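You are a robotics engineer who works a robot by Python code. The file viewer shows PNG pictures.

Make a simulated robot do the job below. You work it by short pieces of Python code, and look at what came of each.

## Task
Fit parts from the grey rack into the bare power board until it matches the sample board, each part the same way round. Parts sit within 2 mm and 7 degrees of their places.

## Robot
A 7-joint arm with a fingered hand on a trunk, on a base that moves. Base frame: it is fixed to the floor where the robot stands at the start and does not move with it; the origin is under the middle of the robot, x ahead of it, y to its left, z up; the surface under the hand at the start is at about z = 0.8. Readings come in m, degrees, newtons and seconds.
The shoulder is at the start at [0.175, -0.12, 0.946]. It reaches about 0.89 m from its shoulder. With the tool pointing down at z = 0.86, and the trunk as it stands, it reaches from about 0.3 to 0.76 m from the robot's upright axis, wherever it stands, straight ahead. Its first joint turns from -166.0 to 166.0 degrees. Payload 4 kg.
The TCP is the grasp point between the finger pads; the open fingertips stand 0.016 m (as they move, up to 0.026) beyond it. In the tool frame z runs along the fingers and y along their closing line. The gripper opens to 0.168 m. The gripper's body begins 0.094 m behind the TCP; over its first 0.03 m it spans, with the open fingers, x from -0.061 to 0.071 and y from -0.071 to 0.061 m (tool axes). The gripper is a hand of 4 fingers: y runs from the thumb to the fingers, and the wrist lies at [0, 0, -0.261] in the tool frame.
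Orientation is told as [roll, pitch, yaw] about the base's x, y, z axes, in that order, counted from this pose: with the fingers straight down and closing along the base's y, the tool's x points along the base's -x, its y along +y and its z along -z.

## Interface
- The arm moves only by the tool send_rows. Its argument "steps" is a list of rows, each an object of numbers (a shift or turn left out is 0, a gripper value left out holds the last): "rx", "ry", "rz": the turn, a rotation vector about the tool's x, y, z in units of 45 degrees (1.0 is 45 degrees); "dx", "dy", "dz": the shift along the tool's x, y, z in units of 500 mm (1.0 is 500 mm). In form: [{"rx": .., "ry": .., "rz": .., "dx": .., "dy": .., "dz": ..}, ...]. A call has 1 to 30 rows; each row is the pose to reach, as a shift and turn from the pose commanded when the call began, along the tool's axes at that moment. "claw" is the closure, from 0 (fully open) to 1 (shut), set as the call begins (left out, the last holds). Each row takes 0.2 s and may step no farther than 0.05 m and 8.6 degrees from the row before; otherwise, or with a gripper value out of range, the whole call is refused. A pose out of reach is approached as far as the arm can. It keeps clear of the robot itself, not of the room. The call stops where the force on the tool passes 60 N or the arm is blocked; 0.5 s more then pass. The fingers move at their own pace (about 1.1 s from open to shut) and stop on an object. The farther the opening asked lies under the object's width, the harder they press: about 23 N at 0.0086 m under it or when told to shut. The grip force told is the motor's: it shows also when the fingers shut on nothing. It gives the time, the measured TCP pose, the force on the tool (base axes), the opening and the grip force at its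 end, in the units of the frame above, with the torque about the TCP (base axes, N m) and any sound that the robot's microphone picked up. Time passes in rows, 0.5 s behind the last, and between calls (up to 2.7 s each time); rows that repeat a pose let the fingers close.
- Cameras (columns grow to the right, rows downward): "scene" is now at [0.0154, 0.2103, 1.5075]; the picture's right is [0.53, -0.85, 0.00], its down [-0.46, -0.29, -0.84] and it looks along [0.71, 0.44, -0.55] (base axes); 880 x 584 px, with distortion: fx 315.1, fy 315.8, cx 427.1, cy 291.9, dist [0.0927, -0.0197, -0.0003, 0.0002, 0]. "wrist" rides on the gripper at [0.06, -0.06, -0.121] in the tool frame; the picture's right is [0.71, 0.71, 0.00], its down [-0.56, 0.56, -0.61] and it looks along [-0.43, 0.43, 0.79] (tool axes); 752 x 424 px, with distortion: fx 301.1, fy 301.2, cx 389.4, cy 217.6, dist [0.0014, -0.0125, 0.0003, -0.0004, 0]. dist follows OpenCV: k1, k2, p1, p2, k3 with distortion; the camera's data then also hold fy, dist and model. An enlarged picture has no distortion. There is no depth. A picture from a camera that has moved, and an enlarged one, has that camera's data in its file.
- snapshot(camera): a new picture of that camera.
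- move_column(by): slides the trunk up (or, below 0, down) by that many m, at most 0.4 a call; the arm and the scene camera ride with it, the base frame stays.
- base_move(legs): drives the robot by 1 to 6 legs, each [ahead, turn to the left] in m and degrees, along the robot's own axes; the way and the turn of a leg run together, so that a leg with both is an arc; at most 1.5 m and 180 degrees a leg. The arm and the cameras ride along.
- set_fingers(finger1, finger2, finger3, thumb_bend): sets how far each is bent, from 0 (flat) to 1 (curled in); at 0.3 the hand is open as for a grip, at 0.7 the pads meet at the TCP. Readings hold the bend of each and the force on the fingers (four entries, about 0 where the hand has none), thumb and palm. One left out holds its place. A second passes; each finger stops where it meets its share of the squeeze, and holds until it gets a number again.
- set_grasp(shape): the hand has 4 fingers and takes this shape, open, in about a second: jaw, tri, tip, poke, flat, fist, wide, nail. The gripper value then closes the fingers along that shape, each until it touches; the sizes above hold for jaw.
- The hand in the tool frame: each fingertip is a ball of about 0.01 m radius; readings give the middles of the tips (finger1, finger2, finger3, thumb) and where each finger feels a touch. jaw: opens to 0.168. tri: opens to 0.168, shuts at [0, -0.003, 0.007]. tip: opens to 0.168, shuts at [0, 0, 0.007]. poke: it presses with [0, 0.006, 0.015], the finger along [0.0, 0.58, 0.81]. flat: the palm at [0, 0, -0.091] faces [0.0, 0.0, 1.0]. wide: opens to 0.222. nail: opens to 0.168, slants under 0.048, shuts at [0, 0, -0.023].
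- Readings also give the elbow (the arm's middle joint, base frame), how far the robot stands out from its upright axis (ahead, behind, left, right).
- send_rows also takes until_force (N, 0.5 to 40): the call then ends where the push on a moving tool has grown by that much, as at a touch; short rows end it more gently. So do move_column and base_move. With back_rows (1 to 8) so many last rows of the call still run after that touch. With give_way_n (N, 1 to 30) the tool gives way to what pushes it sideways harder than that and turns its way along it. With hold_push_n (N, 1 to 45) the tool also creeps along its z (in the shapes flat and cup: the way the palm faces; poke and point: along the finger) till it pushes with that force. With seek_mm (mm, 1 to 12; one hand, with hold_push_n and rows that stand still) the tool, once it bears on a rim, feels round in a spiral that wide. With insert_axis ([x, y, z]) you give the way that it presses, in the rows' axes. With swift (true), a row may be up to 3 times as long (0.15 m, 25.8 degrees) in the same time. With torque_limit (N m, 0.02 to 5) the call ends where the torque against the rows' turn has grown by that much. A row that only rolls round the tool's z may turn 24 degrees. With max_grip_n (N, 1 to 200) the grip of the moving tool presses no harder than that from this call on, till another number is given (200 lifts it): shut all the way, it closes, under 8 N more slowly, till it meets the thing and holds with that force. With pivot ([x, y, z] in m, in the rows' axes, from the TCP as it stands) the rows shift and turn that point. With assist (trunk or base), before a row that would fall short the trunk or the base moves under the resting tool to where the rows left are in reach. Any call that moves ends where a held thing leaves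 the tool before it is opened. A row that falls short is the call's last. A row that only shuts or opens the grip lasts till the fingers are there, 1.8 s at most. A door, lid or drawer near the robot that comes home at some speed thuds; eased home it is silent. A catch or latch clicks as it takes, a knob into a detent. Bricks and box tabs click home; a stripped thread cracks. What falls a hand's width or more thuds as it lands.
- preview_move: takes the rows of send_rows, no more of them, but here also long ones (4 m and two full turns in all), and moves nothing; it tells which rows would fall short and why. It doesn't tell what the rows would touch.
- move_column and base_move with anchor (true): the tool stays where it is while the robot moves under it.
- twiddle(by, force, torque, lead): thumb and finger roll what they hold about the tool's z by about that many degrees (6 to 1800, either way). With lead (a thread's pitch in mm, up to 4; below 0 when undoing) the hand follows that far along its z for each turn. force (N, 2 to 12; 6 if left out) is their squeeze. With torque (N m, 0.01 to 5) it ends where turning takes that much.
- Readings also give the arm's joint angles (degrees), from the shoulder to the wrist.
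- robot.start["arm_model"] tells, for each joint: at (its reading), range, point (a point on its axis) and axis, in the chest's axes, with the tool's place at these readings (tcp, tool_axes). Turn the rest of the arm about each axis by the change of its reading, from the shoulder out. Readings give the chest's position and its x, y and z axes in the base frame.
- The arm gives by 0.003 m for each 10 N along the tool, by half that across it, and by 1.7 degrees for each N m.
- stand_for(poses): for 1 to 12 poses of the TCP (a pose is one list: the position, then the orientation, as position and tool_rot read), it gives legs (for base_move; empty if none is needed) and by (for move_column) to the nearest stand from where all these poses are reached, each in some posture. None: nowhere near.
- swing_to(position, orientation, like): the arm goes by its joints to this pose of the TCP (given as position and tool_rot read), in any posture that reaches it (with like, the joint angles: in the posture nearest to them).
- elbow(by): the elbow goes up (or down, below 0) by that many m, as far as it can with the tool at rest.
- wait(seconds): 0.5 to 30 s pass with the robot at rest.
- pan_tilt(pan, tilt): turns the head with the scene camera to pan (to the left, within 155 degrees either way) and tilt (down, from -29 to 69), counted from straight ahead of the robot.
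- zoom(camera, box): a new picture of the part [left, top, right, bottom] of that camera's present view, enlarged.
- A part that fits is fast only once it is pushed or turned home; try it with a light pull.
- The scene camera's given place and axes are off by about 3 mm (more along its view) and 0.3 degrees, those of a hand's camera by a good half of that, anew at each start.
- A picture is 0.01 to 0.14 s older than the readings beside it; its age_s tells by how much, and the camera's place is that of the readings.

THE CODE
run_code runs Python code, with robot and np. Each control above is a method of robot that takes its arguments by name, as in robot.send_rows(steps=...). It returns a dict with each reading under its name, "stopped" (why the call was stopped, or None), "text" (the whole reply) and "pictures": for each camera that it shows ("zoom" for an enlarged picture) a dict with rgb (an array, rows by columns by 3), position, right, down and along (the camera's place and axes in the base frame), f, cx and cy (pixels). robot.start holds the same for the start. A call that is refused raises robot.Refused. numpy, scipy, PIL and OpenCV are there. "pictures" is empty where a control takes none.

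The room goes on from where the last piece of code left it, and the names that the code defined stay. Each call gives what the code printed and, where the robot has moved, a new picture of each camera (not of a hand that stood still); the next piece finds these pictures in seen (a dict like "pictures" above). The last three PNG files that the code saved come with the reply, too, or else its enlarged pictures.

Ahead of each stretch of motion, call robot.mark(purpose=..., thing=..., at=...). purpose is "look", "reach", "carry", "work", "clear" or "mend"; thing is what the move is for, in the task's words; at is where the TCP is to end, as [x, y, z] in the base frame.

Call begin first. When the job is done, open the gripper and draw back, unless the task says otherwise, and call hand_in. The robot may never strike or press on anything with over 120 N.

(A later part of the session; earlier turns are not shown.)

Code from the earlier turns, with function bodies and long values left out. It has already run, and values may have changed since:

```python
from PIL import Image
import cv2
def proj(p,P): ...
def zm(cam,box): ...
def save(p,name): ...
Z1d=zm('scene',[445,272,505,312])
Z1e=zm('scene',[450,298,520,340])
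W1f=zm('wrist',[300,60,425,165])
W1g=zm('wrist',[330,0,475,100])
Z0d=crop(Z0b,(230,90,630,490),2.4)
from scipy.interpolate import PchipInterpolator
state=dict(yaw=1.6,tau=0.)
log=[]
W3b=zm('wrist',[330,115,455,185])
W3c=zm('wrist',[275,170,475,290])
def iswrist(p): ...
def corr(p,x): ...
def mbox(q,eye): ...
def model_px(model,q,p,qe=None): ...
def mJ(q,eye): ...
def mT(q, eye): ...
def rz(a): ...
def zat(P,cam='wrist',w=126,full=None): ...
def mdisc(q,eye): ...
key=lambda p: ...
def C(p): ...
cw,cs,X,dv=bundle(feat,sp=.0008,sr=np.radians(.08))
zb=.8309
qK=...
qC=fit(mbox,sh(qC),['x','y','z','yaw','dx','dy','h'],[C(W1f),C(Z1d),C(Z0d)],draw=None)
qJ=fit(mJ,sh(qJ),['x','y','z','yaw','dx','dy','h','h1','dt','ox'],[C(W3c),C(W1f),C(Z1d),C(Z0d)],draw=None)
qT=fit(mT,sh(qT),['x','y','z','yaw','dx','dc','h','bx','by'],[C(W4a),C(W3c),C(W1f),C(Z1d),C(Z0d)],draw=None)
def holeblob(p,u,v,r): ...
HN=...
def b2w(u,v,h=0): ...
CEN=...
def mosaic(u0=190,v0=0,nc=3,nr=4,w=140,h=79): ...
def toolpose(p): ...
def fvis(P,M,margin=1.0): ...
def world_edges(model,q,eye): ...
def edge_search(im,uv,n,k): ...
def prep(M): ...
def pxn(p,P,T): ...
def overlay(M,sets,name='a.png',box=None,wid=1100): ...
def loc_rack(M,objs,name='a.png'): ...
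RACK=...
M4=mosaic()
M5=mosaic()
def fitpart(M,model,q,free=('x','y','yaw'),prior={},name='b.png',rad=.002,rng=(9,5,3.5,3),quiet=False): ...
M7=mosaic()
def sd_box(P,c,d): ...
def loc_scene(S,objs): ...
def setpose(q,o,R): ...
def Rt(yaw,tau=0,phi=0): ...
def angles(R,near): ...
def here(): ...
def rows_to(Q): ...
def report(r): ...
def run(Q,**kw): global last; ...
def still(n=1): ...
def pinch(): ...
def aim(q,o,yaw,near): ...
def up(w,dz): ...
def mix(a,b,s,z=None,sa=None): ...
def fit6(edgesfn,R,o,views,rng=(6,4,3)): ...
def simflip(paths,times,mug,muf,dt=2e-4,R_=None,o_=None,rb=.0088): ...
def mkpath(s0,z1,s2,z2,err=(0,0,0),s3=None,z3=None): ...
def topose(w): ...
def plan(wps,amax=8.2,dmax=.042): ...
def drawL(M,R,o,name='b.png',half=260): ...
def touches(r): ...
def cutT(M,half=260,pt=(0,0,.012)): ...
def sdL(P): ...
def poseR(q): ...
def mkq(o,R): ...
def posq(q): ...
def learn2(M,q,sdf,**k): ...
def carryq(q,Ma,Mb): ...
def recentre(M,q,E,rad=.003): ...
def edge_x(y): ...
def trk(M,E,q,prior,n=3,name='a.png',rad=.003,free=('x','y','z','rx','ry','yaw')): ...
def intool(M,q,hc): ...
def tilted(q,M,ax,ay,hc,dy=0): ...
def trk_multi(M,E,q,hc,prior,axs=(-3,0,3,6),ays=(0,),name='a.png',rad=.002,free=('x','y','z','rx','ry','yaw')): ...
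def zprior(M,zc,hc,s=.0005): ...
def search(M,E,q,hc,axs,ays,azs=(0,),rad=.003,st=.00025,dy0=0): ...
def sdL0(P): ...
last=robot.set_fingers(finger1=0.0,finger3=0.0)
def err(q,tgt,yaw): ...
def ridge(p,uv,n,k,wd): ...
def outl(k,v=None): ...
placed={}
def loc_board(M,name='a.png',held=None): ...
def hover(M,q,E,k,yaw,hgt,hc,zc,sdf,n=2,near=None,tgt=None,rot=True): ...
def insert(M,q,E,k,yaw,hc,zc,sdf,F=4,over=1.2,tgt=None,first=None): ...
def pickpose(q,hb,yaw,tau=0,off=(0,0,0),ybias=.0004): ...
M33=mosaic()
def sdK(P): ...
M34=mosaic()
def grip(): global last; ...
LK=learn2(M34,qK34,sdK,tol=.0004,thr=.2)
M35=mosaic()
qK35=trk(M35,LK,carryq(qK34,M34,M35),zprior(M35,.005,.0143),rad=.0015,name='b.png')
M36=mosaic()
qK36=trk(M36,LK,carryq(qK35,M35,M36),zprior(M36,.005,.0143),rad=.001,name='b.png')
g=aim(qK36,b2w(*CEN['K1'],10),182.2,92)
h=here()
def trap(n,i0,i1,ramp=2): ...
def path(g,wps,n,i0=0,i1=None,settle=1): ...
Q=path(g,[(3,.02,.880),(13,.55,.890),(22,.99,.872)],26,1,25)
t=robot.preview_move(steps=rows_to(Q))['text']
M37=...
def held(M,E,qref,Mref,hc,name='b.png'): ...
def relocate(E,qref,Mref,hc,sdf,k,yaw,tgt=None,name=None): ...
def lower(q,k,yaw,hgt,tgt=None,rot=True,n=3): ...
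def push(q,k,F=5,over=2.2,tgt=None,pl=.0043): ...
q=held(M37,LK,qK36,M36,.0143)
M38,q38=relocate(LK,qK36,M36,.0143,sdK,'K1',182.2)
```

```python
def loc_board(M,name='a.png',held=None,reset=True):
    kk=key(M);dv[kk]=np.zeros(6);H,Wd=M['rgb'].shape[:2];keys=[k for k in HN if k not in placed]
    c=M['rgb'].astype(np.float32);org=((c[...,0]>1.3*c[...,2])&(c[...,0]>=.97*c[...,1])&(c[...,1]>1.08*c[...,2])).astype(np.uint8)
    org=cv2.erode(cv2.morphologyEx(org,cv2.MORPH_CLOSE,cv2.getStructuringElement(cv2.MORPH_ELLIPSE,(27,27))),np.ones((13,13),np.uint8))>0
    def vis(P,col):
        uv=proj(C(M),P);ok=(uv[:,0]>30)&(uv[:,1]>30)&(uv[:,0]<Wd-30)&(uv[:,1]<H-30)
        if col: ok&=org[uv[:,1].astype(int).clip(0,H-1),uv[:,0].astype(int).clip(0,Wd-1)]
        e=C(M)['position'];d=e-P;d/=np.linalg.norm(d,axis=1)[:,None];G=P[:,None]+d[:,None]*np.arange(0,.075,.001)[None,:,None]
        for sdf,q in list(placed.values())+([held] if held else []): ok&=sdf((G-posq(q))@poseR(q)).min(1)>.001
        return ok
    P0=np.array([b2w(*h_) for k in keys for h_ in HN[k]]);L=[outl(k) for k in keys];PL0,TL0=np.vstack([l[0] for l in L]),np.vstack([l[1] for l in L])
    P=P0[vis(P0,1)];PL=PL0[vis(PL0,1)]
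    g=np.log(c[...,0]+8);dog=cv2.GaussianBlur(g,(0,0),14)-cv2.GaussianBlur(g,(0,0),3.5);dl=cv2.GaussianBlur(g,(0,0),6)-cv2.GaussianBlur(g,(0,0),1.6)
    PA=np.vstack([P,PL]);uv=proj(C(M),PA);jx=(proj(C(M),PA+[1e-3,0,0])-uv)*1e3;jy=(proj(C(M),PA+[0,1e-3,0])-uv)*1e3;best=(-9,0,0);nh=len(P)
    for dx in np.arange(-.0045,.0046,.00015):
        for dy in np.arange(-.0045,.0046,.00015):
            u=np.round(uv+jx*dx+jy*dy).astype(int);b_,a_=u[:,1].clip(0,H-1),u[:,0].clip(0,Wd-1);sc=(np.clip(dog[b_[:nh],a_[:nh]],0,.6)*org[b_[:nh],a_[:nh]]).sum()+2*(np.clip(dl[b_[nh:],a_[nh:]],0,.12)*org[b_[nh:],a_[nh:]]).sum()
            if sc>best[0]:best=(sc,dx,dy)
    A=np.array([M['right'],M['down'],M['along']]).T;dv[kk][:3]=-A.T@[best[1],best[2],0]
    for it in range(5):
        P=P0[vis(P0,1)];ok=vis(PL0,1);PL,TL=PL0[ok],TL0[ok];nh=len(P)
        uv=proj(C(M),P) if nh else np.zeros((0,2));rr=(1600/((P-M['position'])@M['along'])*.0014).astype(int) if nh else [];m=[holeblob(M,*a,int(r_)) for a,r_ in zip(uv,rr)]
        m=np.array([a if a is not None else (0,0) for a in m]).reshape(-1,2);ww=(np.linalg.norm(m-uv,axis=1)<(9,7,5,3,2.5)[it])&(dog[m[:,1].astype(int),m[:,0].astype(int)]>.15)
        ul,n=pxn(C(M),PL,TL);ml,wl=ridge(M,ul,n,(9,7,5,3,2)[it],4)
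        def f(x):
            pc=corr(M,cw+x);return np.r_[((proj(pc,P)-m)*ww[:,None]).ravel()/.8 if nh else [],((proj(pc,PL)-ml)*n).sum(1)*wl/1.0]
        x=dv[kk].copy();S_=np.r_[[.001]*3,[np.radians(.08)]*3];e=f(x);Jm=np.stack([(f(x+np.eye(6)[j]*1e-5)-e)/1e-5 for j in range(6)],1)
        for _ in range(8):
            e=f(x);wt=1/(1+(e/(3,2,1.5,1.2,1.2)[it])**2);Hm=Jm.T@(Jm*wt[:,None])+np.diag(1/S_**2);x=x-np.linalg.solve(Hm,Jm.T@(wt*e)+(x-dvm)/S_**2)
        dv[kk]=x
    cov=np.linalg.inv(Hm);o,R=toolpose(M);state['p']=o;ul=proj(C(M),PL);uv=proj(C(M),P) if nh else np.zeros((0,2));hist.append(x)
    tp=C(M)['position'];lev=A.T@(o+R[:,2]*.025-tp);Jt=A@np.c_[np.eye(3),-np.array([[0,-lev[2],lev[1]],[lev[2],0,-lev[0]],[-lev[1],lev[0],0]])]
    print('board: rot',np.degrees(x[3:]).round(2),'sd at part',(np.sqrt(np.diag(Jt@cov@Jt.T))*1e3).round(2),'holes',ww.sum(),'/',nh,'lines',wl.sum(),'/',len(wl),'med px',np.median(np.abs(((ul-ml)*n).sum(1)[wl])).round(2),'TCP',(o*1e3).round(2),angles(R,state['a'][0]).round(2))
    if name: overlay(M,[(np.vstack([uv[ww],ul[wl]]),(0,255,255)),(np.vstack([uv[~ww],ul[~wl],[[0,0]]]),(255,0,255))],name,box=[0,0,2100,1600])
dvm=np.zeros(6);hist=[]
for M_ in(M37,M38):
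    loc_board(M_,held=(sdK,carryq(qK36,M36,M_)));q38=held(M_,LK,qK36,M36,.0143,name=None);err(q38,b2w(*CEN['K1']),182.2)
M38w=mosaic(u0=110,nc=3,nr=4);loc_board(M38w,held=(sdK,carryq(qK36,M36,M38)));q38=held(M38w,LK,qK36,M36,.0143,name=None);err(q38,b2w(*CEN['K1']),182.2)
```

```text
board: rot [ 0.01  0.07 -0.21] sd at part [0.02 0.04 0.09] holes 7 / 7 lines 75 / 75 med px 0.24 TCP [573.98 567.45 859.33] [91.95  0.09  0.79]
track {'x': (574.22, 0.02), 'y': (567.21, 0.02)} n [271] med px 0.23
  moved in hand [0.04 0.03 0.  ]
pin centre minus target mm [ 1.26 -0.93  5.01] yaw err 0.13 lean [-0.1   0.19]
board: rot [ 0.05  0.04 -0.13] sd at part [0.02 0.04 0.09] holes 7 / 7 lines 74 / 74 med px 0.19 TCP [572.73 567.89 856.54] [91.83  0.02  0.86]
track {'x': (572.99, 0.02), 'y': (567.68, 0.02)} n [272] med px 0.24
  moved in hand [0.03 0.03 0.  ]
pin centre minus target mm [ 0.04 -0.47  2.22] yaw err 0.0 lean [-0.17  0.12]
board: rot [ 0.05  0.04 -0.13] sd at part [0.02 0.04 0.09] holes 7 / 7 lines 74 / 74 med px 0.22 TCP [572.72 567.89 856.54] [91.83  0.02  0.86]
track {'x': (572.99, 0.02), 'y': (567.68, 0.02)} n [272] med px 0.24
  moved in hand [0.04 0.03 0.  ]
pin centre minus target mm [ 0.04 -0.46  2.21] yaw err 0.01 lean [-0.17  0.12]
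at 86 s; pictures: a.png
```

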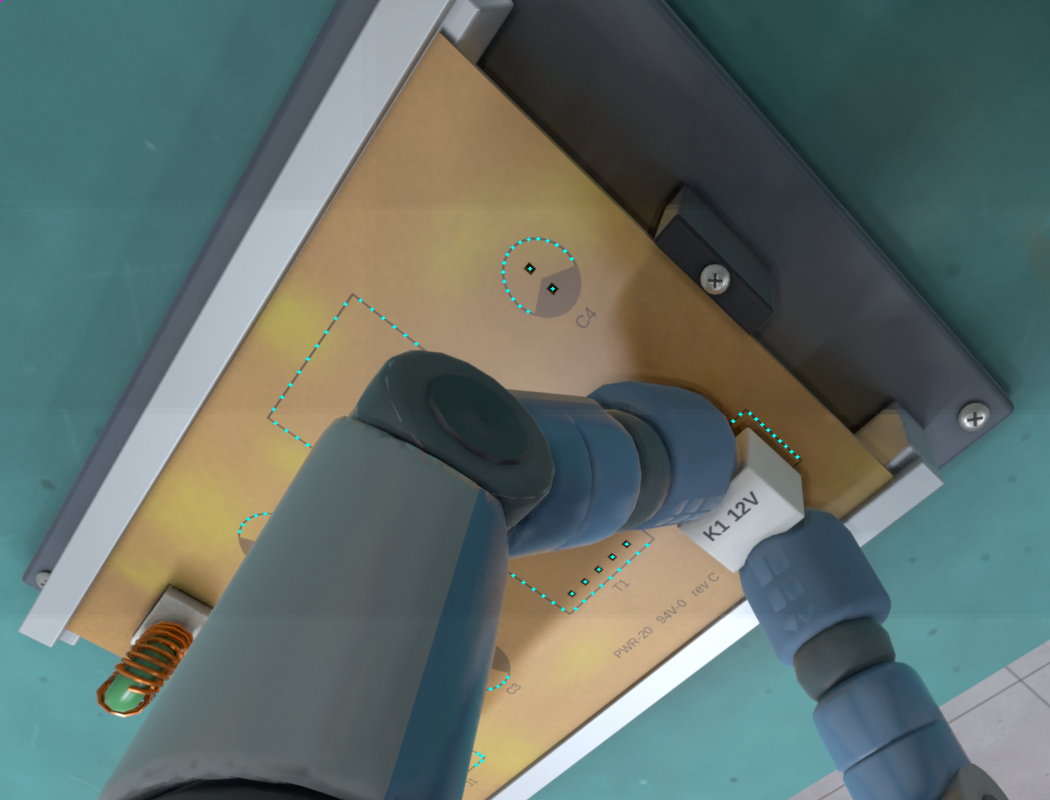

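```python
push(q38,'K1',F=5)
M39,q39=relocate(LK,qK36,M36,.0143,sdK,'K1',182.2)
q_=trk(M39,LK,q39,lambda q:(q['z']-q39['z'])/.0003,rad=0);err(q_,b2w(*CEN['K1']),182.2)
```

```text
aim [572.7 568.4 847.8] [92.  -0.2  0.7]
t 87.8 stop: stopped in row 7: the force on the tool changed by as much as was asked; the commanded pose now lies on the row's line, as far along as the tool got pos [0.5729, 0.5695, 0.8489] [-0.9, -0.1, 91.7] F [0.1, -0.1, 0.9] T [0.03, -0.03, -0.01] gap 0.1111 grip 13.9
  bend [0.05, 0.68, 0.0, 0.67] tips [-0.0009, 0.0143, 0.0054] [0.0004, -0.0136, 0.0058] ff [0.1, 13.6, 0.1, 0.0, 13.7, 0.1] ['touch: [-, [0.0, 0.0075, 0.0058], -, [0.0003, -0.0079, 0.0065]]', "stopped in row 7: the force on the tool changed by as much as was asked; the commanded pose now lies on the row's line, as far along as the tool got"]
board: rot [ 0.03  0.1  -0.21] sd at part [0.02 0.04 0.09] holes 7 / 7 lines 74 / 74 med px 0.24 TCP [573.16 568.69 850.18] [91.87  0.04  0.86]
track {'x': (573.34, 0.02), 'y': (568.53, 0.02)} n [273] med px 0.23
  moved in hand [-0.05  0.09  0.  ]
pin centre minus target mm [ 0.39  0.39 -4.15] yaw err 0.04 lean [-0.17  0.13]
  body over board 0.15
track {'x': (573.18, 0.15), 'y': (568.61, 0.08), 'z': (830.8, 0.18), 'rx': (-0.18, 0.16), 'ry': (0.14, 0.43), 'yaw': (-0.04, 0.24)} n [270] med px 0.25
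pin centre minus target mm [ 0.22  0.45 -4.4 ] yaw err 0.01 lean [-0.03  0.32]
at 88 s; pictures: scene, wrist, b.png, a.png
```

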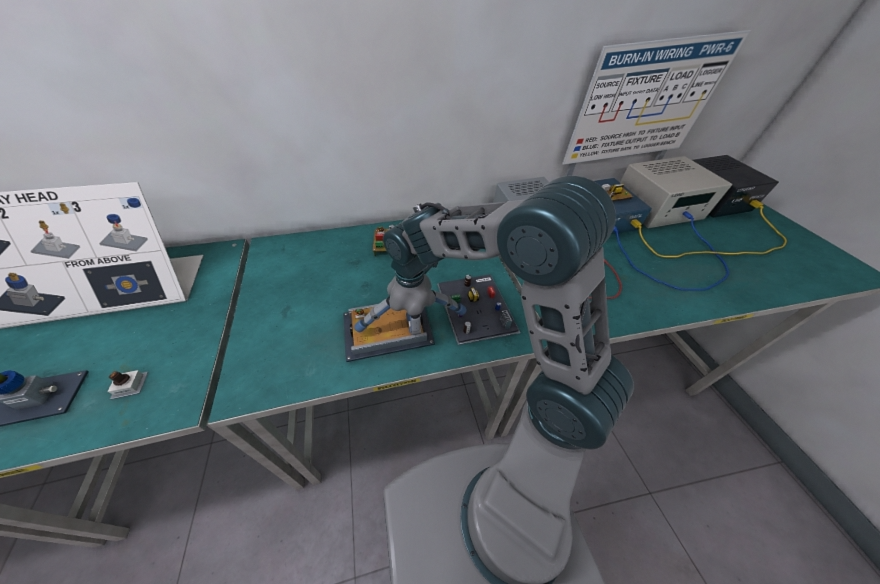

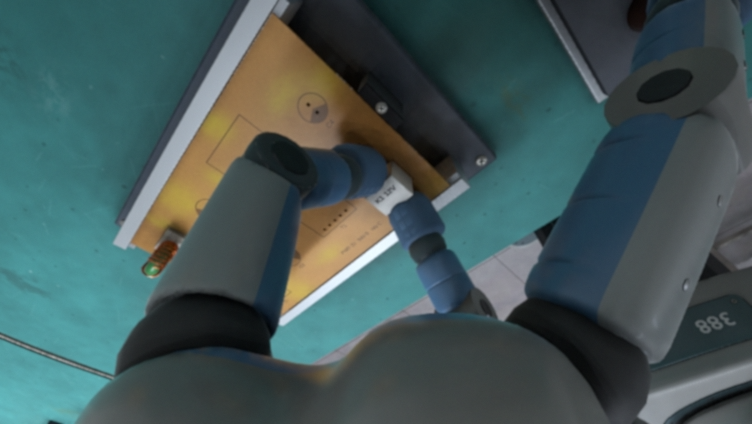

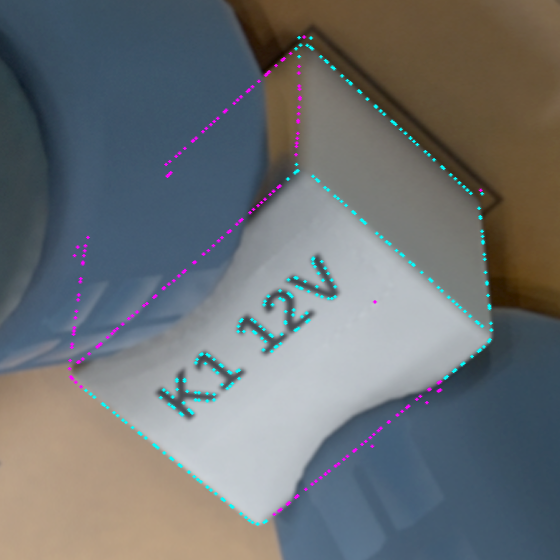

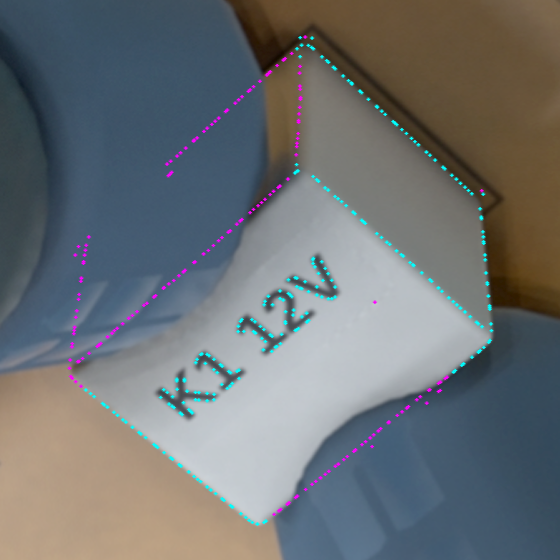

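```python
def place(k,sdf,yaw,tgt=None,slot=None):
    p=b2w(*(tgt or CEN[slot or k]));placed[slot or k]=(sdf,dict(x=p[0],y=p[1],z=zb,yaw=yaw));RACK.pop(k,None)
place('K1',sdK,182.2)
qP=fitpart(M33,*RACK['P'],free=('x','y'),name=None,quiet=True);RACK['P']=(mdisc,qP)
gJ=pickpose(qJ,.019,92.2,off=rz(2.2)@[qJ['ox'],0,0],ybias=.0002);h=here()
def release(claw,rise,thing):
    h=here();robot.mark(purpose='clear',thing=thing,at=[float(v) for v in up(h,rise)[:3]])
    return run(np.vstack([still(1),plan([(up(h,.004),1),(up(h,rise),3)])]),claw=claw)
release(.885,.028,'relay K1')
robot.mark(purpose='reach',thing='terminal block J1',at=[float(v) for v in gJ[:3]])
Q=path(up(gJ,.022),[(3,.45,.882),(6,.97,.872)],9)
t=robot.preview_move(steps=rows_to(Q))['text'];print(t)
if t.startswith('every'):
    r=run(Q);print(r['joint angles']);M40=mosaic();loc_rack(M40,RACK.values())
    S40=zat(b2w(*CEN['K1'],8),cam='scene',w=50);save(S40,'b.png')
```

```text
rows 4 max step mm 10.4 deg 0.0
aim [573.2 568.7 878.2] [92.  -0.2  0.7]
t 89.8 stop: None pos [0.5724, 0.5701, 0.8786] [-1.0, -0.1, 91.7] F [0.1, -0.4, -0.1] T [0.02, 0.0, -0.02] gap 0.0199 grip 0.0
  bend [0.05, 0.66, 0.04, 0.65] tips [-0.0005, 0.0189, 0.0064] [0.0005, -0.0187, 0.0065] ff [0.0, 0.1, 0.1, 0.1, 0.1, 0.2] []
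rows 10 step mm 32.7 deg 0.1
every row is in reach
fingertips at the last pose, as now bent (base frame): [[0.656, 0.314, 0.87], [0.633, 0.437, 0.851], [0.647, 0.562, 0.87], [0.671, 0.439, 0.85]]
aim [653.4 437.1 857.3] [92.2  0.   0. ]
t 92.0 stop: None pos [0.6529, 0.4377, 0.8561] [0.0, 0.1, 92.0] F [0.8, 0.5, -1.1] T [0.01, 0.05, -0.01] gap 0.0199 grip 0.1
  bend [0.05, 0.66, 0.04, 0.65] tips [-0.0005, 0.0189, 0.0064] [0.0005, -0.0187, 0.0065] ff [0.0, 0.0, 0.0, 0.1, 0.0, 0.0] []
[51.5, -63.0, 24.6, 99.2, 0.2, 56.3, -169.0]
located: shift [ 0.96 -0.98 -0.25] rot [-0.05  0.   -0.13] sd [0.14 0.17 0.08] n 177 med px 0.48 TCP [652.77 436.35 856.75]
at 92 s; pictures: scene, wrist, a.png, b.png
```

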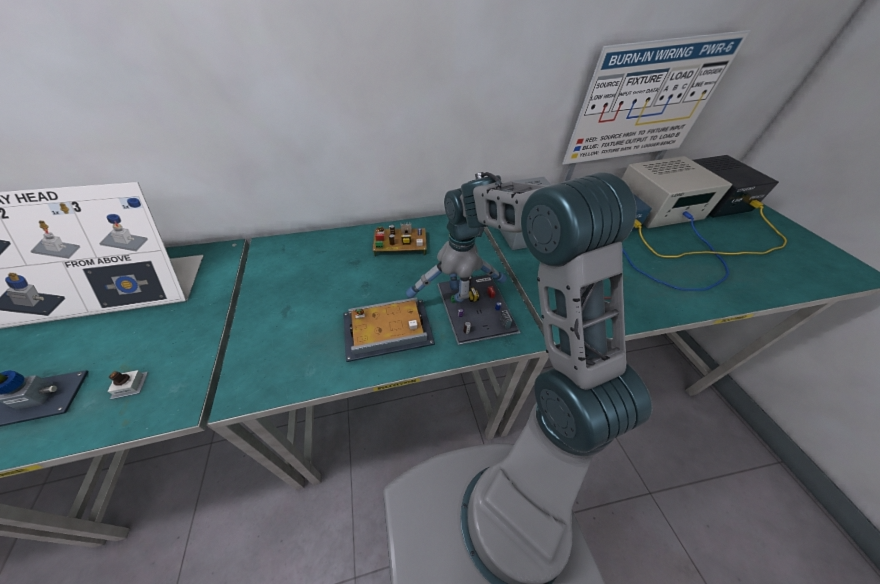

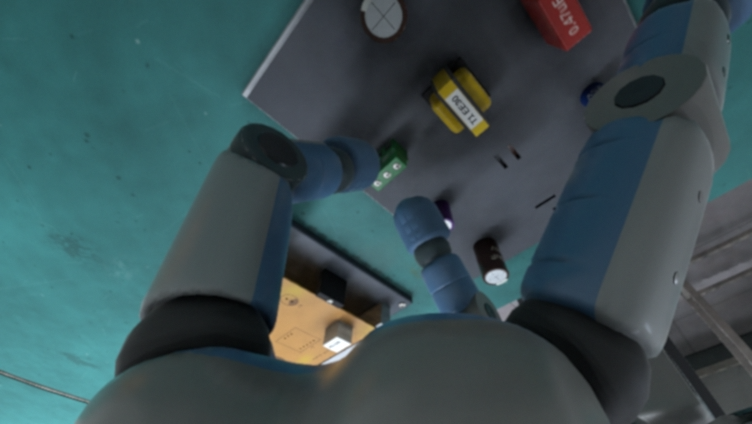

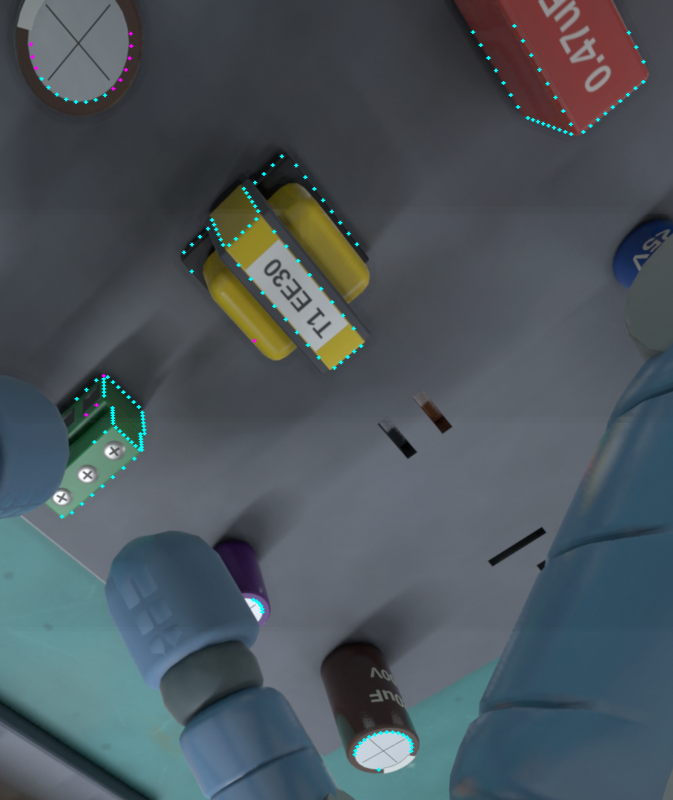

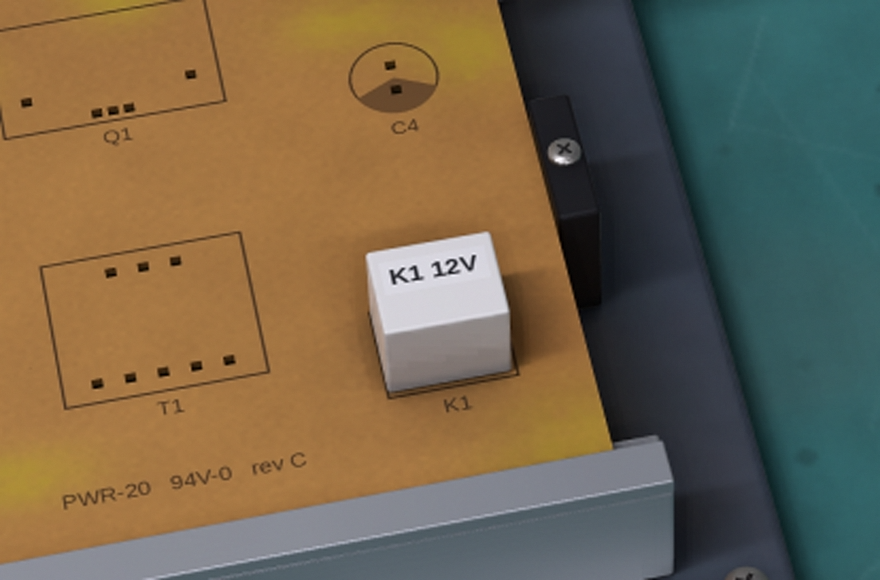

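```python
def joint(objs,views,rngs=(5,3,2.5)):
    """objs: name->(model,q,free); views: (picture, names, free pose?)"""
    for rg in rngs:
        idx={};n=0
        for k,(m,q,fr) in objs.items(): idx[k]=n;n+=len(fr)
        vi={}
        for p,names,fv in views:
            if fv and key(p) not in vi: vi[key(p)]=n;n+=6
        rows=[];es=[]
        for p,names,fv in views:
            im=prep(p);H,Wd=im.shape[:2];pc=C(p)
            for k in names:
                if k not in objs: continue
                m_,q,fr=objs[k];P,T,w=world_edges(m_,q,pc['position']);uv,nn=pxn(pc,P,T)
                w=w*(uv[:,0]>12)*(uv[:,1]>12)*(uv[:,0]<Wd-12)*(uv[:,1]<H-12)
                if 'r' in p: w=w*fvis(P,p,1.5)
                if w.sum()<3: continue
                m,ww=edge_search(im,uv,nn,rg if 'r' in p else rg*.7);ww=ww*w*(1 if 'r' in p else .8)
                e=((uv-m)*nn).sum(1)*ww;J=np.zeros((len(e),n))
                for j,f in enumerate(fr):
                    d=.02 if f=='yaw' else 2e-5;J[:,idx[k]+j]=(((model_px(m_,dict(q,**{f:q[f]+d}),pc,q)[0]-m)*nn).sum(1)*ww-e)/.02
                if fv:
                    for j in range(6):
                        d=np.zeros(6);d[j]=2e-5 if j<3 else np.radians(.02);J[:,vi[key(p)]+j]=(((proj(corr(p,(cw if iswrist(p) else cs)+dv[key(p)]+d),P)-m)*nn).sum(1)*ww-e)/.02
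                rows.append(J);es.append(e)
        J=np.vstack(rows);e=np.concatenate(es);pw=np.full(n,.3);p0=np.zeros(n)
        for kk,i in vi.items(): pw[i:i+3]=1.;pw[i+3:i+6]=1/.08**2;p0[i:i+3]=dv[kk][:3]*1e3;p0[i+3:i+6]=np.degrees(dv[kk][3:])
        x=np.zeros(n)
        for it in range(8):
            r_=e+J@x;wt=1/(1+(r_/(rg/3))**2);Hm=J.T@(J*wt[:,None])+np.diag(pw);x=x-np.linalg.solve(Hm,J.T@(wt*r_)+pw*(x+p0))
        for k,(m,q,fr) in objs.items():
            for j,f in enumerate(fr): q[f]+=x[idx[k]+j]*(1 if f=='yaw' else 1e-3)
        for kk,i in vi.items(): dv[kk]=dv[kk]+np.r_[x[i:i+3]/1e3,np.radians(x[i+3:i+6])]
    sd=np.sqrt(np.diag(np.linalg.inv(Hm)));print('med',np.median(np.abs(r_[e!=0])).round(2))
    for k,(m,q,fr) in objs.items(): print(k,{f:(round(q[f]*(1 if f=='yaw' else 1e3),2),round(float(sd[idx[k]+j]),2)) for j,f in enumerate(fr)})
OB=dict(K1=(mbox,qK,['x','y','z','h']),C1=(mbox,qC,['x','y','z','yaw','dx','dy','h']),J1=(mJ,qJ,['x','y','z','yaw','dx','dy','h','h1','dt','ox']),T1=(mT,qT,['x','y','z','yaw','dx','dc','h','bx','by']),
 A=(*RACK['A'],['x','y','z']),B=(*RACK['B'],['x','y','z']),C4=(*RACK['C4'],['x','y','z']),lab=(*RACK['lab'],['x','y','z']))
al=list(OB);nk=[k for k in al if k!='K1']
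VW=[(M4,al,1),(M5,al,1),(M7,al,1),(M33,al,1),(M34,al,1),(M40,nk,1),(W3c,al,1),(W3b,['K1'],1),(W1f,al,0),(W1g,al,0),(Z1d,al,0),(Z1e,al,0),(Z0d,al,0)]
joint(OB,VW)
loc_rack(M40,[v for k,v in RACK.items() if k!='P'])
```

```text
med 0.23
K1 {'x': (np.float64(551.64), 0.03), 'y': (np.float64(381.26), 0.02), 'z': (np.float64(809.85), 0.06), 'h': (np.float64(15.42), 0.05)}
C1 {'x': (np.float64(657.48), 0.04), 'y': (np.float64(333.22), 0.02), 'z': (np.float64(809.61), 0.07), 'yaw': (np.float64(2.27), 0.11), 'dx': (np.float64(25.96), 0.08), 'dy': (np.float64(11.93), 0.03), 'h': (np.float64(20.94), 0.09)}
J1 {'x': (np.float64(653.65), 0.04), 'y': (np.float64(437.11), 0.02), 'z': (np.float64(809.41), 0.06), 'yaw': (np.float64(1.85), 0.14), 'dx': (np.float64(12.29), 0.06), 'dy': (np.float64(22.74), 0.03), 'h': (np.float64(20.99), 0.06), 'h1': (np.float64(12.74), 0.12), 'dt': (np.float64(8.42), 0.05), 'ox': (np.float64(-0.29), 0.04)}
T1 {'x': (np.float64(655.47), 0.04), 'y': (np.float64(385.19), 0.02), 'z': (np.float64(809.88), 0.09), 'yaw': (np.float64(2.09), 0.06), 'dx': (np.float64(29.93), 0.06), 'dc': (np.float64(7.47), 0.02), 'h': (np.float64(24.71), 0.08), 'bx': (np.float64(25.75), 0.12), 'by': (np.float64(25.94), 0.05)}
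A {'x': (np.float64(707.85), 0.05), 'y': (np.float64(387.24), 0.03), 'z': (np.float64(840.17), 0.06)}
B {'x': (np.float64(549.74), 0.03), 'y': (np.float64(433.19), 0.03), 'z': (np.float64(840.6), 0.05)}
C4 {'x': (np.float64(605.54), 0.04), 'y': (np.float64(331.28), 0.03), 'z': (np.float64(830.61), 0.06)}
lab {'x': (np.float64(716.89), 0.18), 'y': (np.float64(335.5), 0.08), 'z': (np.float64(809.65), 0.2)}
located: shift [ 0.99 -1.05 -0.44] rot [-0.07 -0.   -0.02] sd [0.12 0.13 0.07] n 185 med px 0.25 TCP [652.76 436.3  856.59]
at 92 s; pictures: a.png
```

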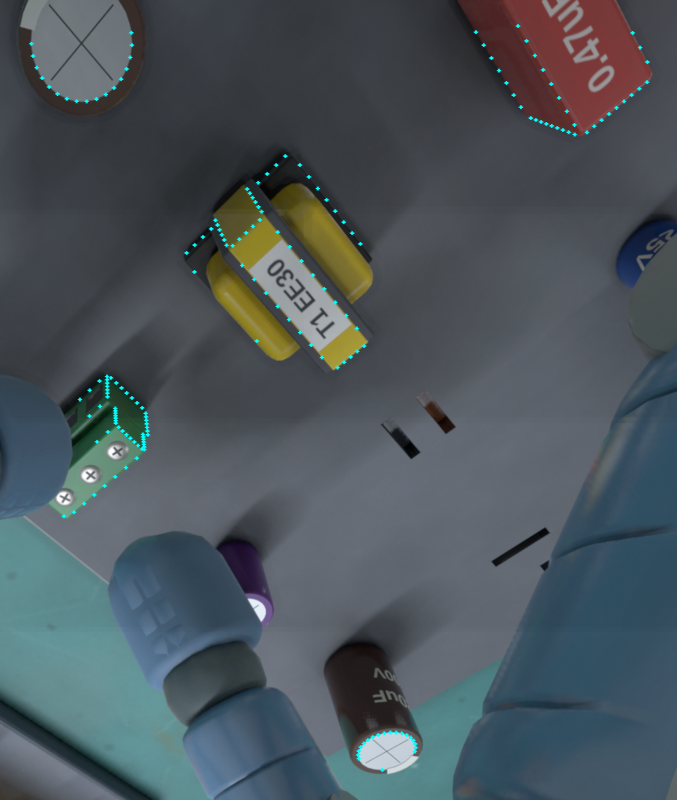

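```python
import inspect
s=robot.snapshot(camera='scene')['pictures']['scene'];save(s,'a.png')
save(M40,'b.png')
save(zat(b2w(0,0,0),cam='scene',w=90),'c.png')
```

```text
at 92 s; pictures: a.png, c.png
```

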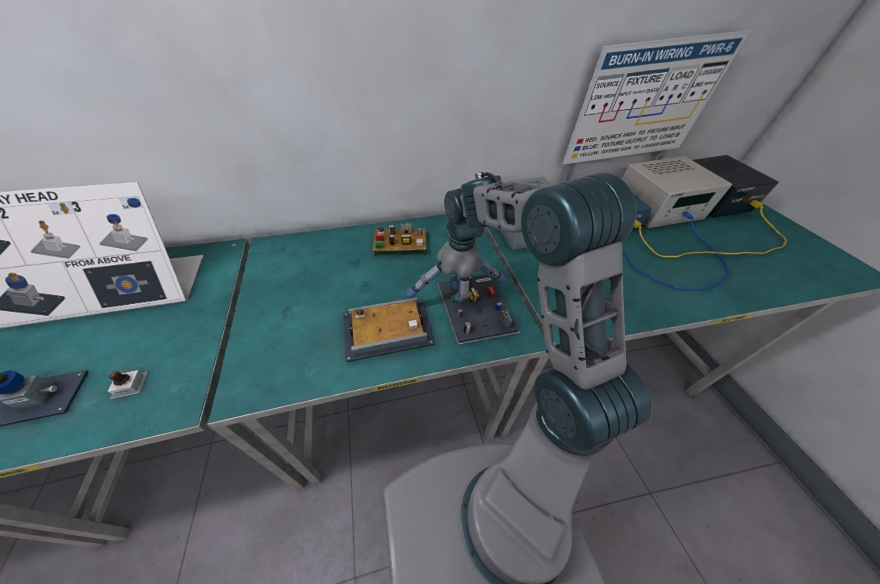

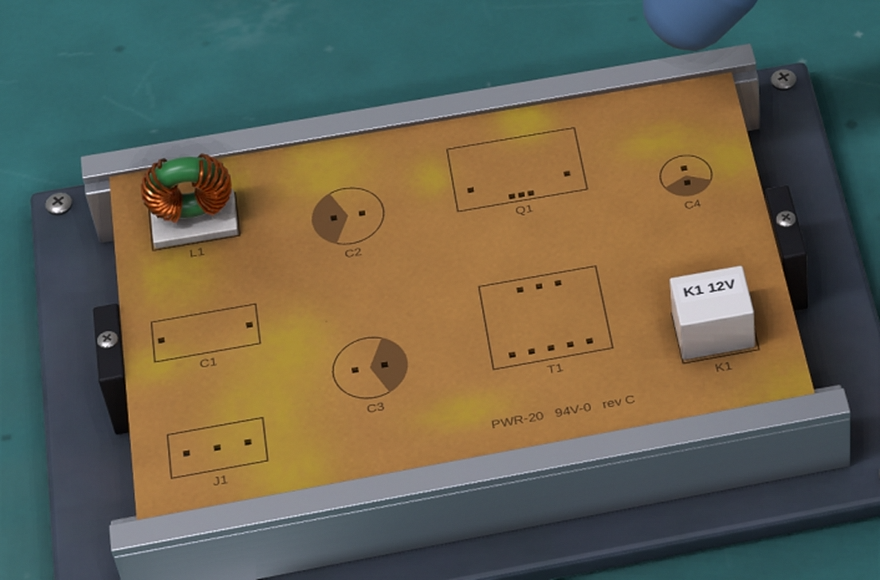

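```python
Image.fromarray(M40['rgb']).resize((1100,int(1100*M40['rgb'].shape[0]/M40['rgb'].shape[1]))).save('a.png')
save(zm('scene',[368,218,432,260]),'b.png')
gJ=pickpose(qJ,.019,92.2,off=rz(2.2)@[qJ['ox'],0,0],ybias=.0002);print(gJ*[1e3,1e3,1e3,1,1,1],here()*[1e3,1e3,1e3,1,1,1])
print(last['fingertips'],last['bend'])
print(HN['J1'],CEN['J1'])
```

```text
[653.5595 437.1077 835.3     92.2      0.       0.    ] [652.761  436.3001 856.5918  92.2      0.       0.    ]
[[0.1243, -0.0006, -0.0126], [-0.0005, 0.0189, 0.0064], [-0.1244, 0.0006, -0.0121], [0.0005, -0.0187, 0.0065]] [0.05, 0.66, 0.04, 0.65]
[(-33.5, 69.12), (-33.5, 61.5), (-33.5, 53.88)] (-33.5, 61.5)
at 92 s; pictures: a.png, b.png
```

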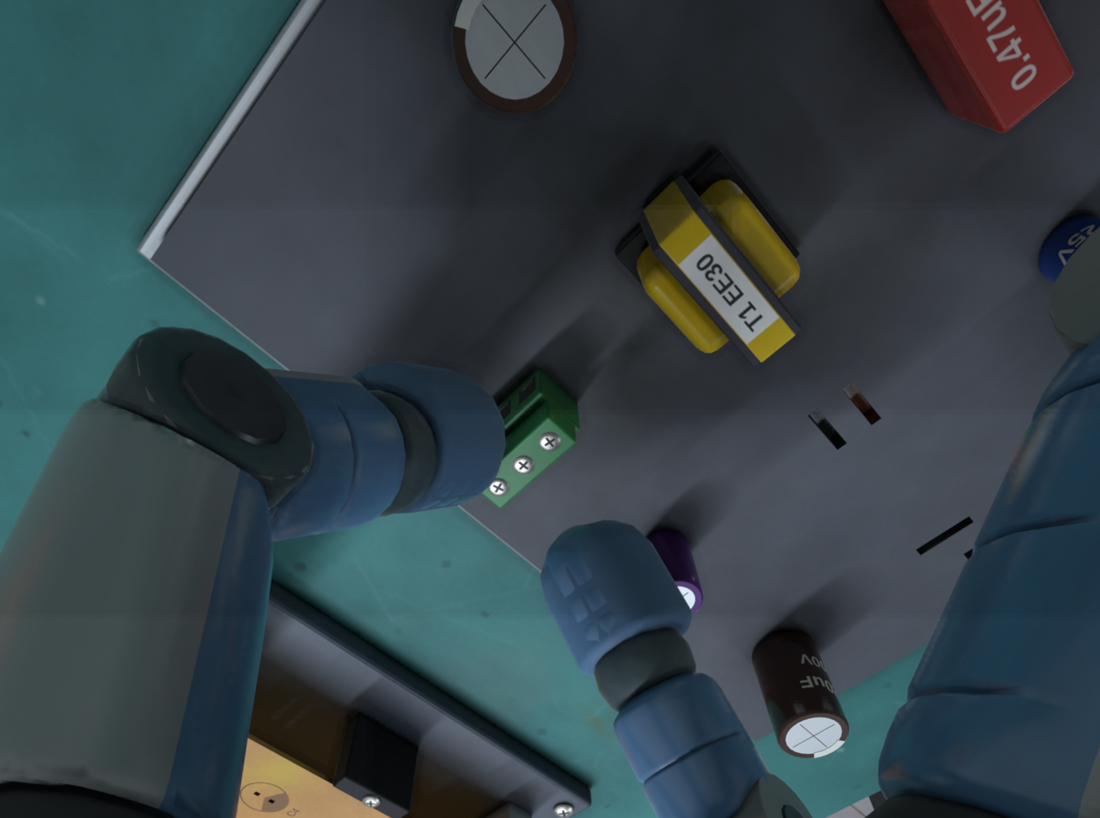

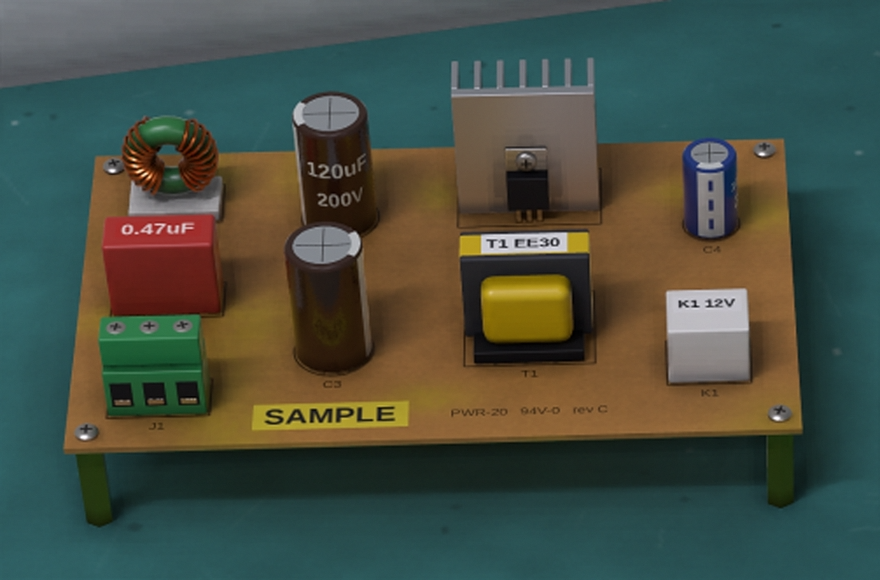

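```python
r=run(plan([(up(gJ,.016),2),(gJ,4)]),until_force=2.5)
```

```text
rows 6 max step mm 5.3 deg 0.0
aim [653.6 437.1 835.3] [92.2  0.   0. ]
t 93.6 stop: None pos [0.6537, 0.4378, 0.8346] [0.0, 0.1, 92.0] F [1.1, 0.1, 0.2] T [-0.02, -0.02, -0.02] gap 0.0199 grip 0.0
  bend [0.05, 0.66, 0.04, 0.65] tips [-0.0005, 0.0189, 0.0064] [0.0005, -0.0187, 0.0065] ff [0.0, 0.0, 0.0, 0.0, 0.1, 0.0] []
at 94 s; pictures: scene, wrist
```

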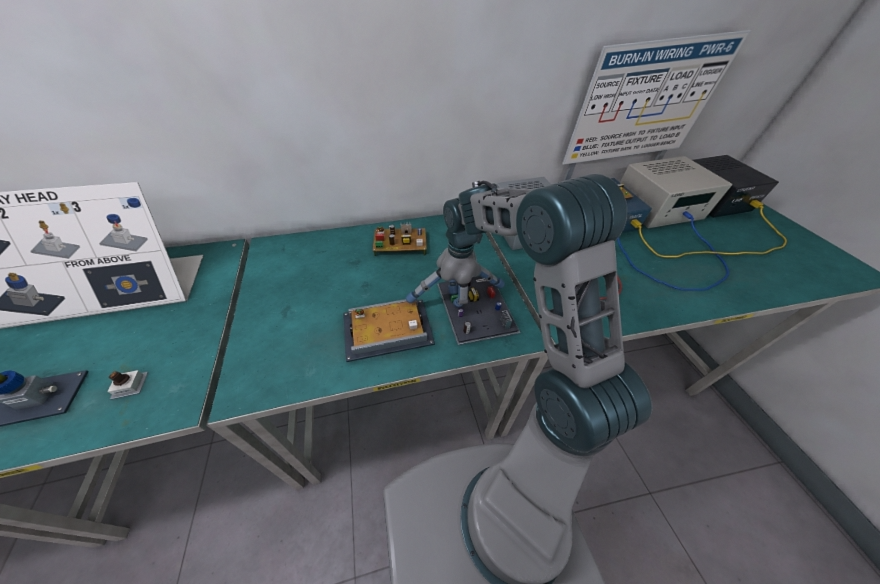

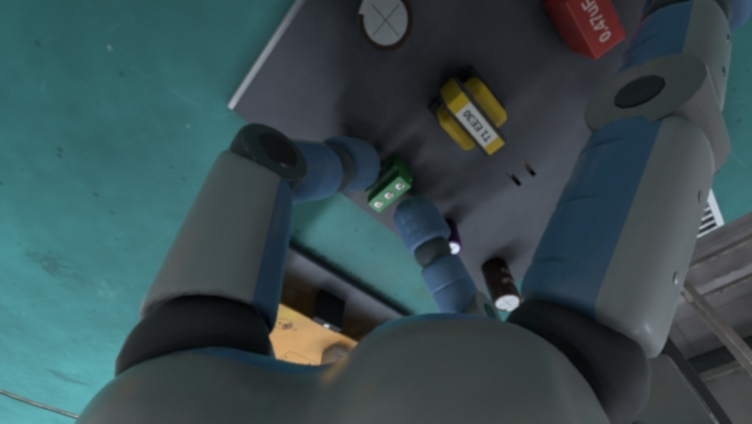

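```python
M41=mosaic();loc_rack(M41,[RACK[k] for k in RACK])
qJ1=fitpart(M41,mJ,qJ,free=('x','y','yaw'),rad=.001)
def sdJ(P): return np.minimum(sd_box(P,[0,0,.00637],[.0123,.0228,.01274]),sd_box(P,[-.0003,0,.0105],[.0084,.0228,.021]))
print('pinch',pinch()*1e3);intool(M41,qJ1,.019)
save(cutT(M41,330),'c.png')
```

```text
located: shift [-1.18 -1.57 -0.67] rot [ 0.01 -0.11  0.13] sd [0.14 0.1  0.07] n 177 med px 0.29 TCP [653.21 437.37 835.34]
part {'x': (653.58, 0.04), 'y': (437.13, 0.03), 'yaw': (1.62, 0.22)} n 76 med px 0.41
pinch [653.115  437.3659 828.8899]
in tool: centre [ 0.24 -0.36  6.93] up axis (deg) [0.12 0.03]
at 94 s; pictures: a.png, b.png, c.png
```

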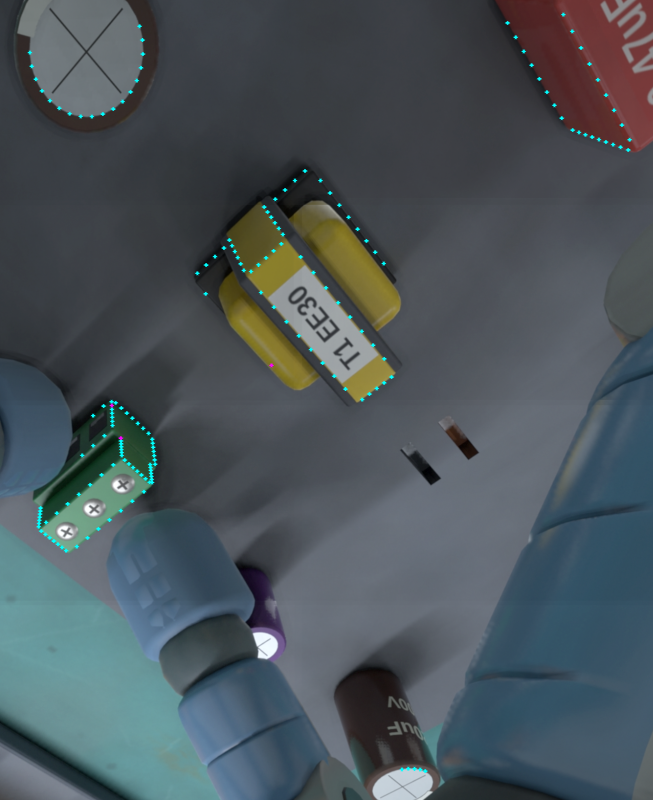

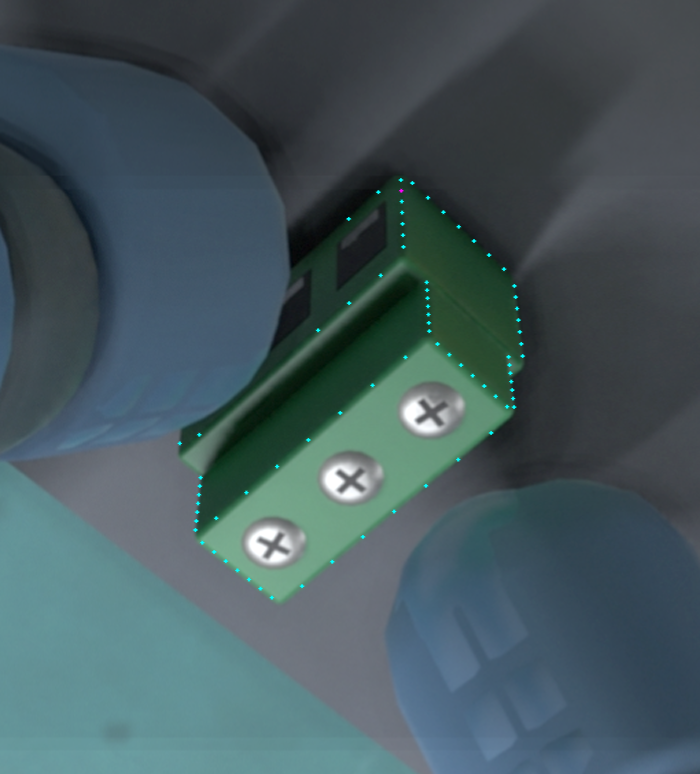

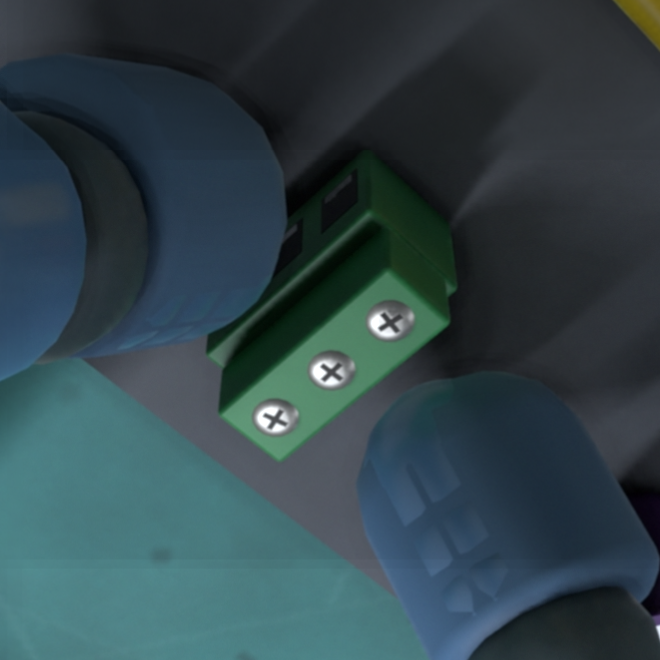

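```python
EJ=learn2(M41,qJ1,sdJ,tol=.0004,thr=.2);print(len(EJ[0]))
for r in log[-22:]:
    print(r['time'],r['bend'],r['finger_gap'],r['gripper_force'],r['finger forces'],r['fingertips'][0],r['ft_force'])
```

```text
701
58.2 [0.05, 0.67, 0.05, 0.67] 0.0112 0.1 [0.1, 0.1, 0.1, 0.0, 0.0, 0.0] [0.1246, 0.0006, -0.0125] [0.8, 0.1, 0.6]
59.1 [0.0, 0.68, 0.0, 0.69] 0.1136 2.1 [0.1, 2.8, 0.1, 0.0, 2.1, 0.1] [0.1266, -0.0002, -0.0154] [0.6, -0.2, 1.5]
59.8 [0.09, 0.68, 0.07, 0.69] 0.0017 15.5 [0.0, 15.3, 0.0, 0.0, 15.0, 0.0] [0.1204, 0.0002, -0.0094] [-0.9, -0.3, 0.6]
60.7 [0.0, 0.68, 0.0, 0.69] 0.1133 15.5 [0.1, 15.3, 0.0, 0.0, 15.1, 0.1] [0.1258, 0.0001, -0.0145] [-0.5, 0.3, -1.3]
61.8 [0.0, 0.68, 0.0, 0.69] 0.1133 15.5 [0.1, 15.1, 0.1, 0.0, 15.1, 0.1] [0.1258, 0.0001, -0.0145] [0.5, -0.9, -0.3]
64.7 [0.0, 0.68, 0.0, 0.69] 0.1133 15.3 [0.1, 15.0, 0.0, 0.0, 14.9, 0.0] [0.1258, 0.0001, -0.0145] [0.3, -0.6, -1.0]
65.5 [0.0, 0.68, 0.0, 0.69] 0.1133 15.1 [0.0, 14.9, 0.0, 0.0, 15.0, 0.1] [0.1258, 0.0001, -0.0145] [-0.2, 0.3, -0.2]
66.2 [0.0, 0.68, 0.0, 0.69] 0.1133 14.4 [0.0, 15.0, 0.0, 0.0, 15.1, 0.0] [0.1258, 0.0001, -0.0145] [-1.0, 0.1, 0.5]
68.3 [0.0, 0.68, 0.0, 0.69] 0.1133 15.3 [0.0, 15.6, 0.1, 0.0, 15.7, 0.0] [0.1258, 0.0001, -0.0145] [-0.3, 0.4, 1.3]
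69.2 [0.0, 0.68, 0.0, 0.69] 0.1133 17.1 [0.0, 17.0, 0.1, 0.0, 17.3, 0.0] [0.1258, 0.0001, -0.0145] [0.3, 0.1, 7.1]
70.7 [0.05, 0.65, 0.04, 0.64] 0.024 0.1 [0.0, 0.0, 0.1, 0.1, 0.0, 0.1] [0.1242, 0.0002, -0.0134] [0.3, 0.7, 0.2]
74.0 [0.05, 0.65, 0.04, 0.64] 0.024 0.1 [0.1, 0.1, 0.0, 0.1, 0.0, 0.0] [0.1242, 0.0002, -0.0134] [-0.3, -0.8, 0.4]
75.6 [0.05, 0.65, 0.04, 0.64] 0.024 0.1 [0.0, 0.0, 0.0, 0.1, 0.0, 0.0] [0.1242, 0.0002, -0.0134] [-0.1, -0.1, 0.9]
76.9 [0.13, 0.68, 0.13, 0.67] 0.0126 15.1 [0.0, 14.6, 0.0, 0.0, 14.3, 0.1] [0.1155, 0.0003, -0.0052] [0.7, 0.4, 0.1]
77.9 [0.03, 0.68, 0.0, 0.67] 0.1129 13.5 [0.1, 13.5, 0.0, 0.0, 13.4, 0.0] [0.125, 0.0005, -0.015] [-0.7, -0.1, -0.7]
79.2 [0.05, 0.68, 0.0, 0.67] 0.1111 13.1 [0.0, 13.4, 0.0, 0.0, 13.4, 0.1] [0.1243, -0.0006, -0.0126] [-0.4, -0.1, 0.4]
84.6 [0.05, 0.68, 0.0, 0.67] 0.1111 13.4 [0.0, 13.4, 0.1, 0.1, 13.3, 0.0] [0.1243, -0.0006, -0.0126] [0.3, 0.1, -0.1]
85.7 [0.05, 0.68, 0.0, 0.67] 0.1111 13.6 [0.1, 13.3, 0.1, 0.0, 13.4, 0.0] [0.1243, -0.0006, -0.0126] [-0.6, 0.2, -0.1]
87.8 [0.05, 0.68, 0.0, 0.67] 0.1111 13.9 [0.1, 13.6, 0.1, 0.0, 13.7, 0.1] [0.1243, -0.0006, -0.0126] [0.1, -0.1, 0.9]
89.8 [0.05, 0.66, 0.04, 0.65] 0.0199 0.0 [0.0, 0.1, 0.1, 0.1, 0.1, 0.2] [0.1243, -0.0006, -0.0126] [0.1, -0.4, -0.1]
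92.0 [0.05, 0.66, 0.04, 0.65] 0.0199 0.1 [0.0, 0.0, 0.0, 0.1, 0.0, 0.0] [0.1243, -0.0006, -0.0126] [0.8, 0.5, -1.1]
93.6 [0.05, 0.66, 0.04, 0.65] 0.0199 0.0 [0.0, 0.0, 0.0, 0.0, 0.1, 0.0] [0.1243, -0.0006, -0.0126] [1.1, 0.1, 0.2]
at 94 s; pictures: none, as the robot has not moved
```

```python
h=here();g=h.copy();g[1]-=.0003
r=run(np.array([g]),claw=0.98,max_grip_n=200)
last=robot.set_fingers(finger1=0.0,finger3=0.0);log.append(last);report(last)
```

```text
aim [653.2 437.1 835.3] [92.2  0.   0. ]
t 94.9 stop: None pos [0.6537, 0.4381, 0.835] [0.0, 0.1, 92.0] F [-0.3, 0.3, 1.3] T [0.08, -0.01, 0.01] gap 0.0096 grip 16.7
  bend [0.15, 0.7, 0.14, 0.68] tips [0.0001, 0.0104, 0.0048] [-0.0004, -0.0094, 0.005] ff [0.4, 13.6, 1.0, 0.0, 13.5, 0.1] ['touch: [[0.1094, 0.0002, 0.0032], [0.0003, 0.0049, 0.0066], [-0.114, 0.0005, 0.004], [-0.0003, -0.0038, 0.0066]]']
t 95.9 stop: None pos [0.6538, 0.4378, 0.8348] [0.0, 0.1, 92.0] F [-0.8, -0.8, -0.1] T [0.02, -0.01, 0.05] gap 0.1135 grip 12.5
  bend [0.0, 0.7, 0.0, 0.68] tips [0.0001, 0.0104, 0.0048] [0.0003, -0.0101, 0.0043] ff [0.0, 12.9, 0.1, 0.1, 13.2, 0.1] ['mean force: [0.24, 0.01, 0.76]', 'touch: [-, [-0.0002, 0.0048, 0.0061], -, [0.0002, -0.0042, 0.0056]]']
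at 96 s; pictures: scene, wrist
```

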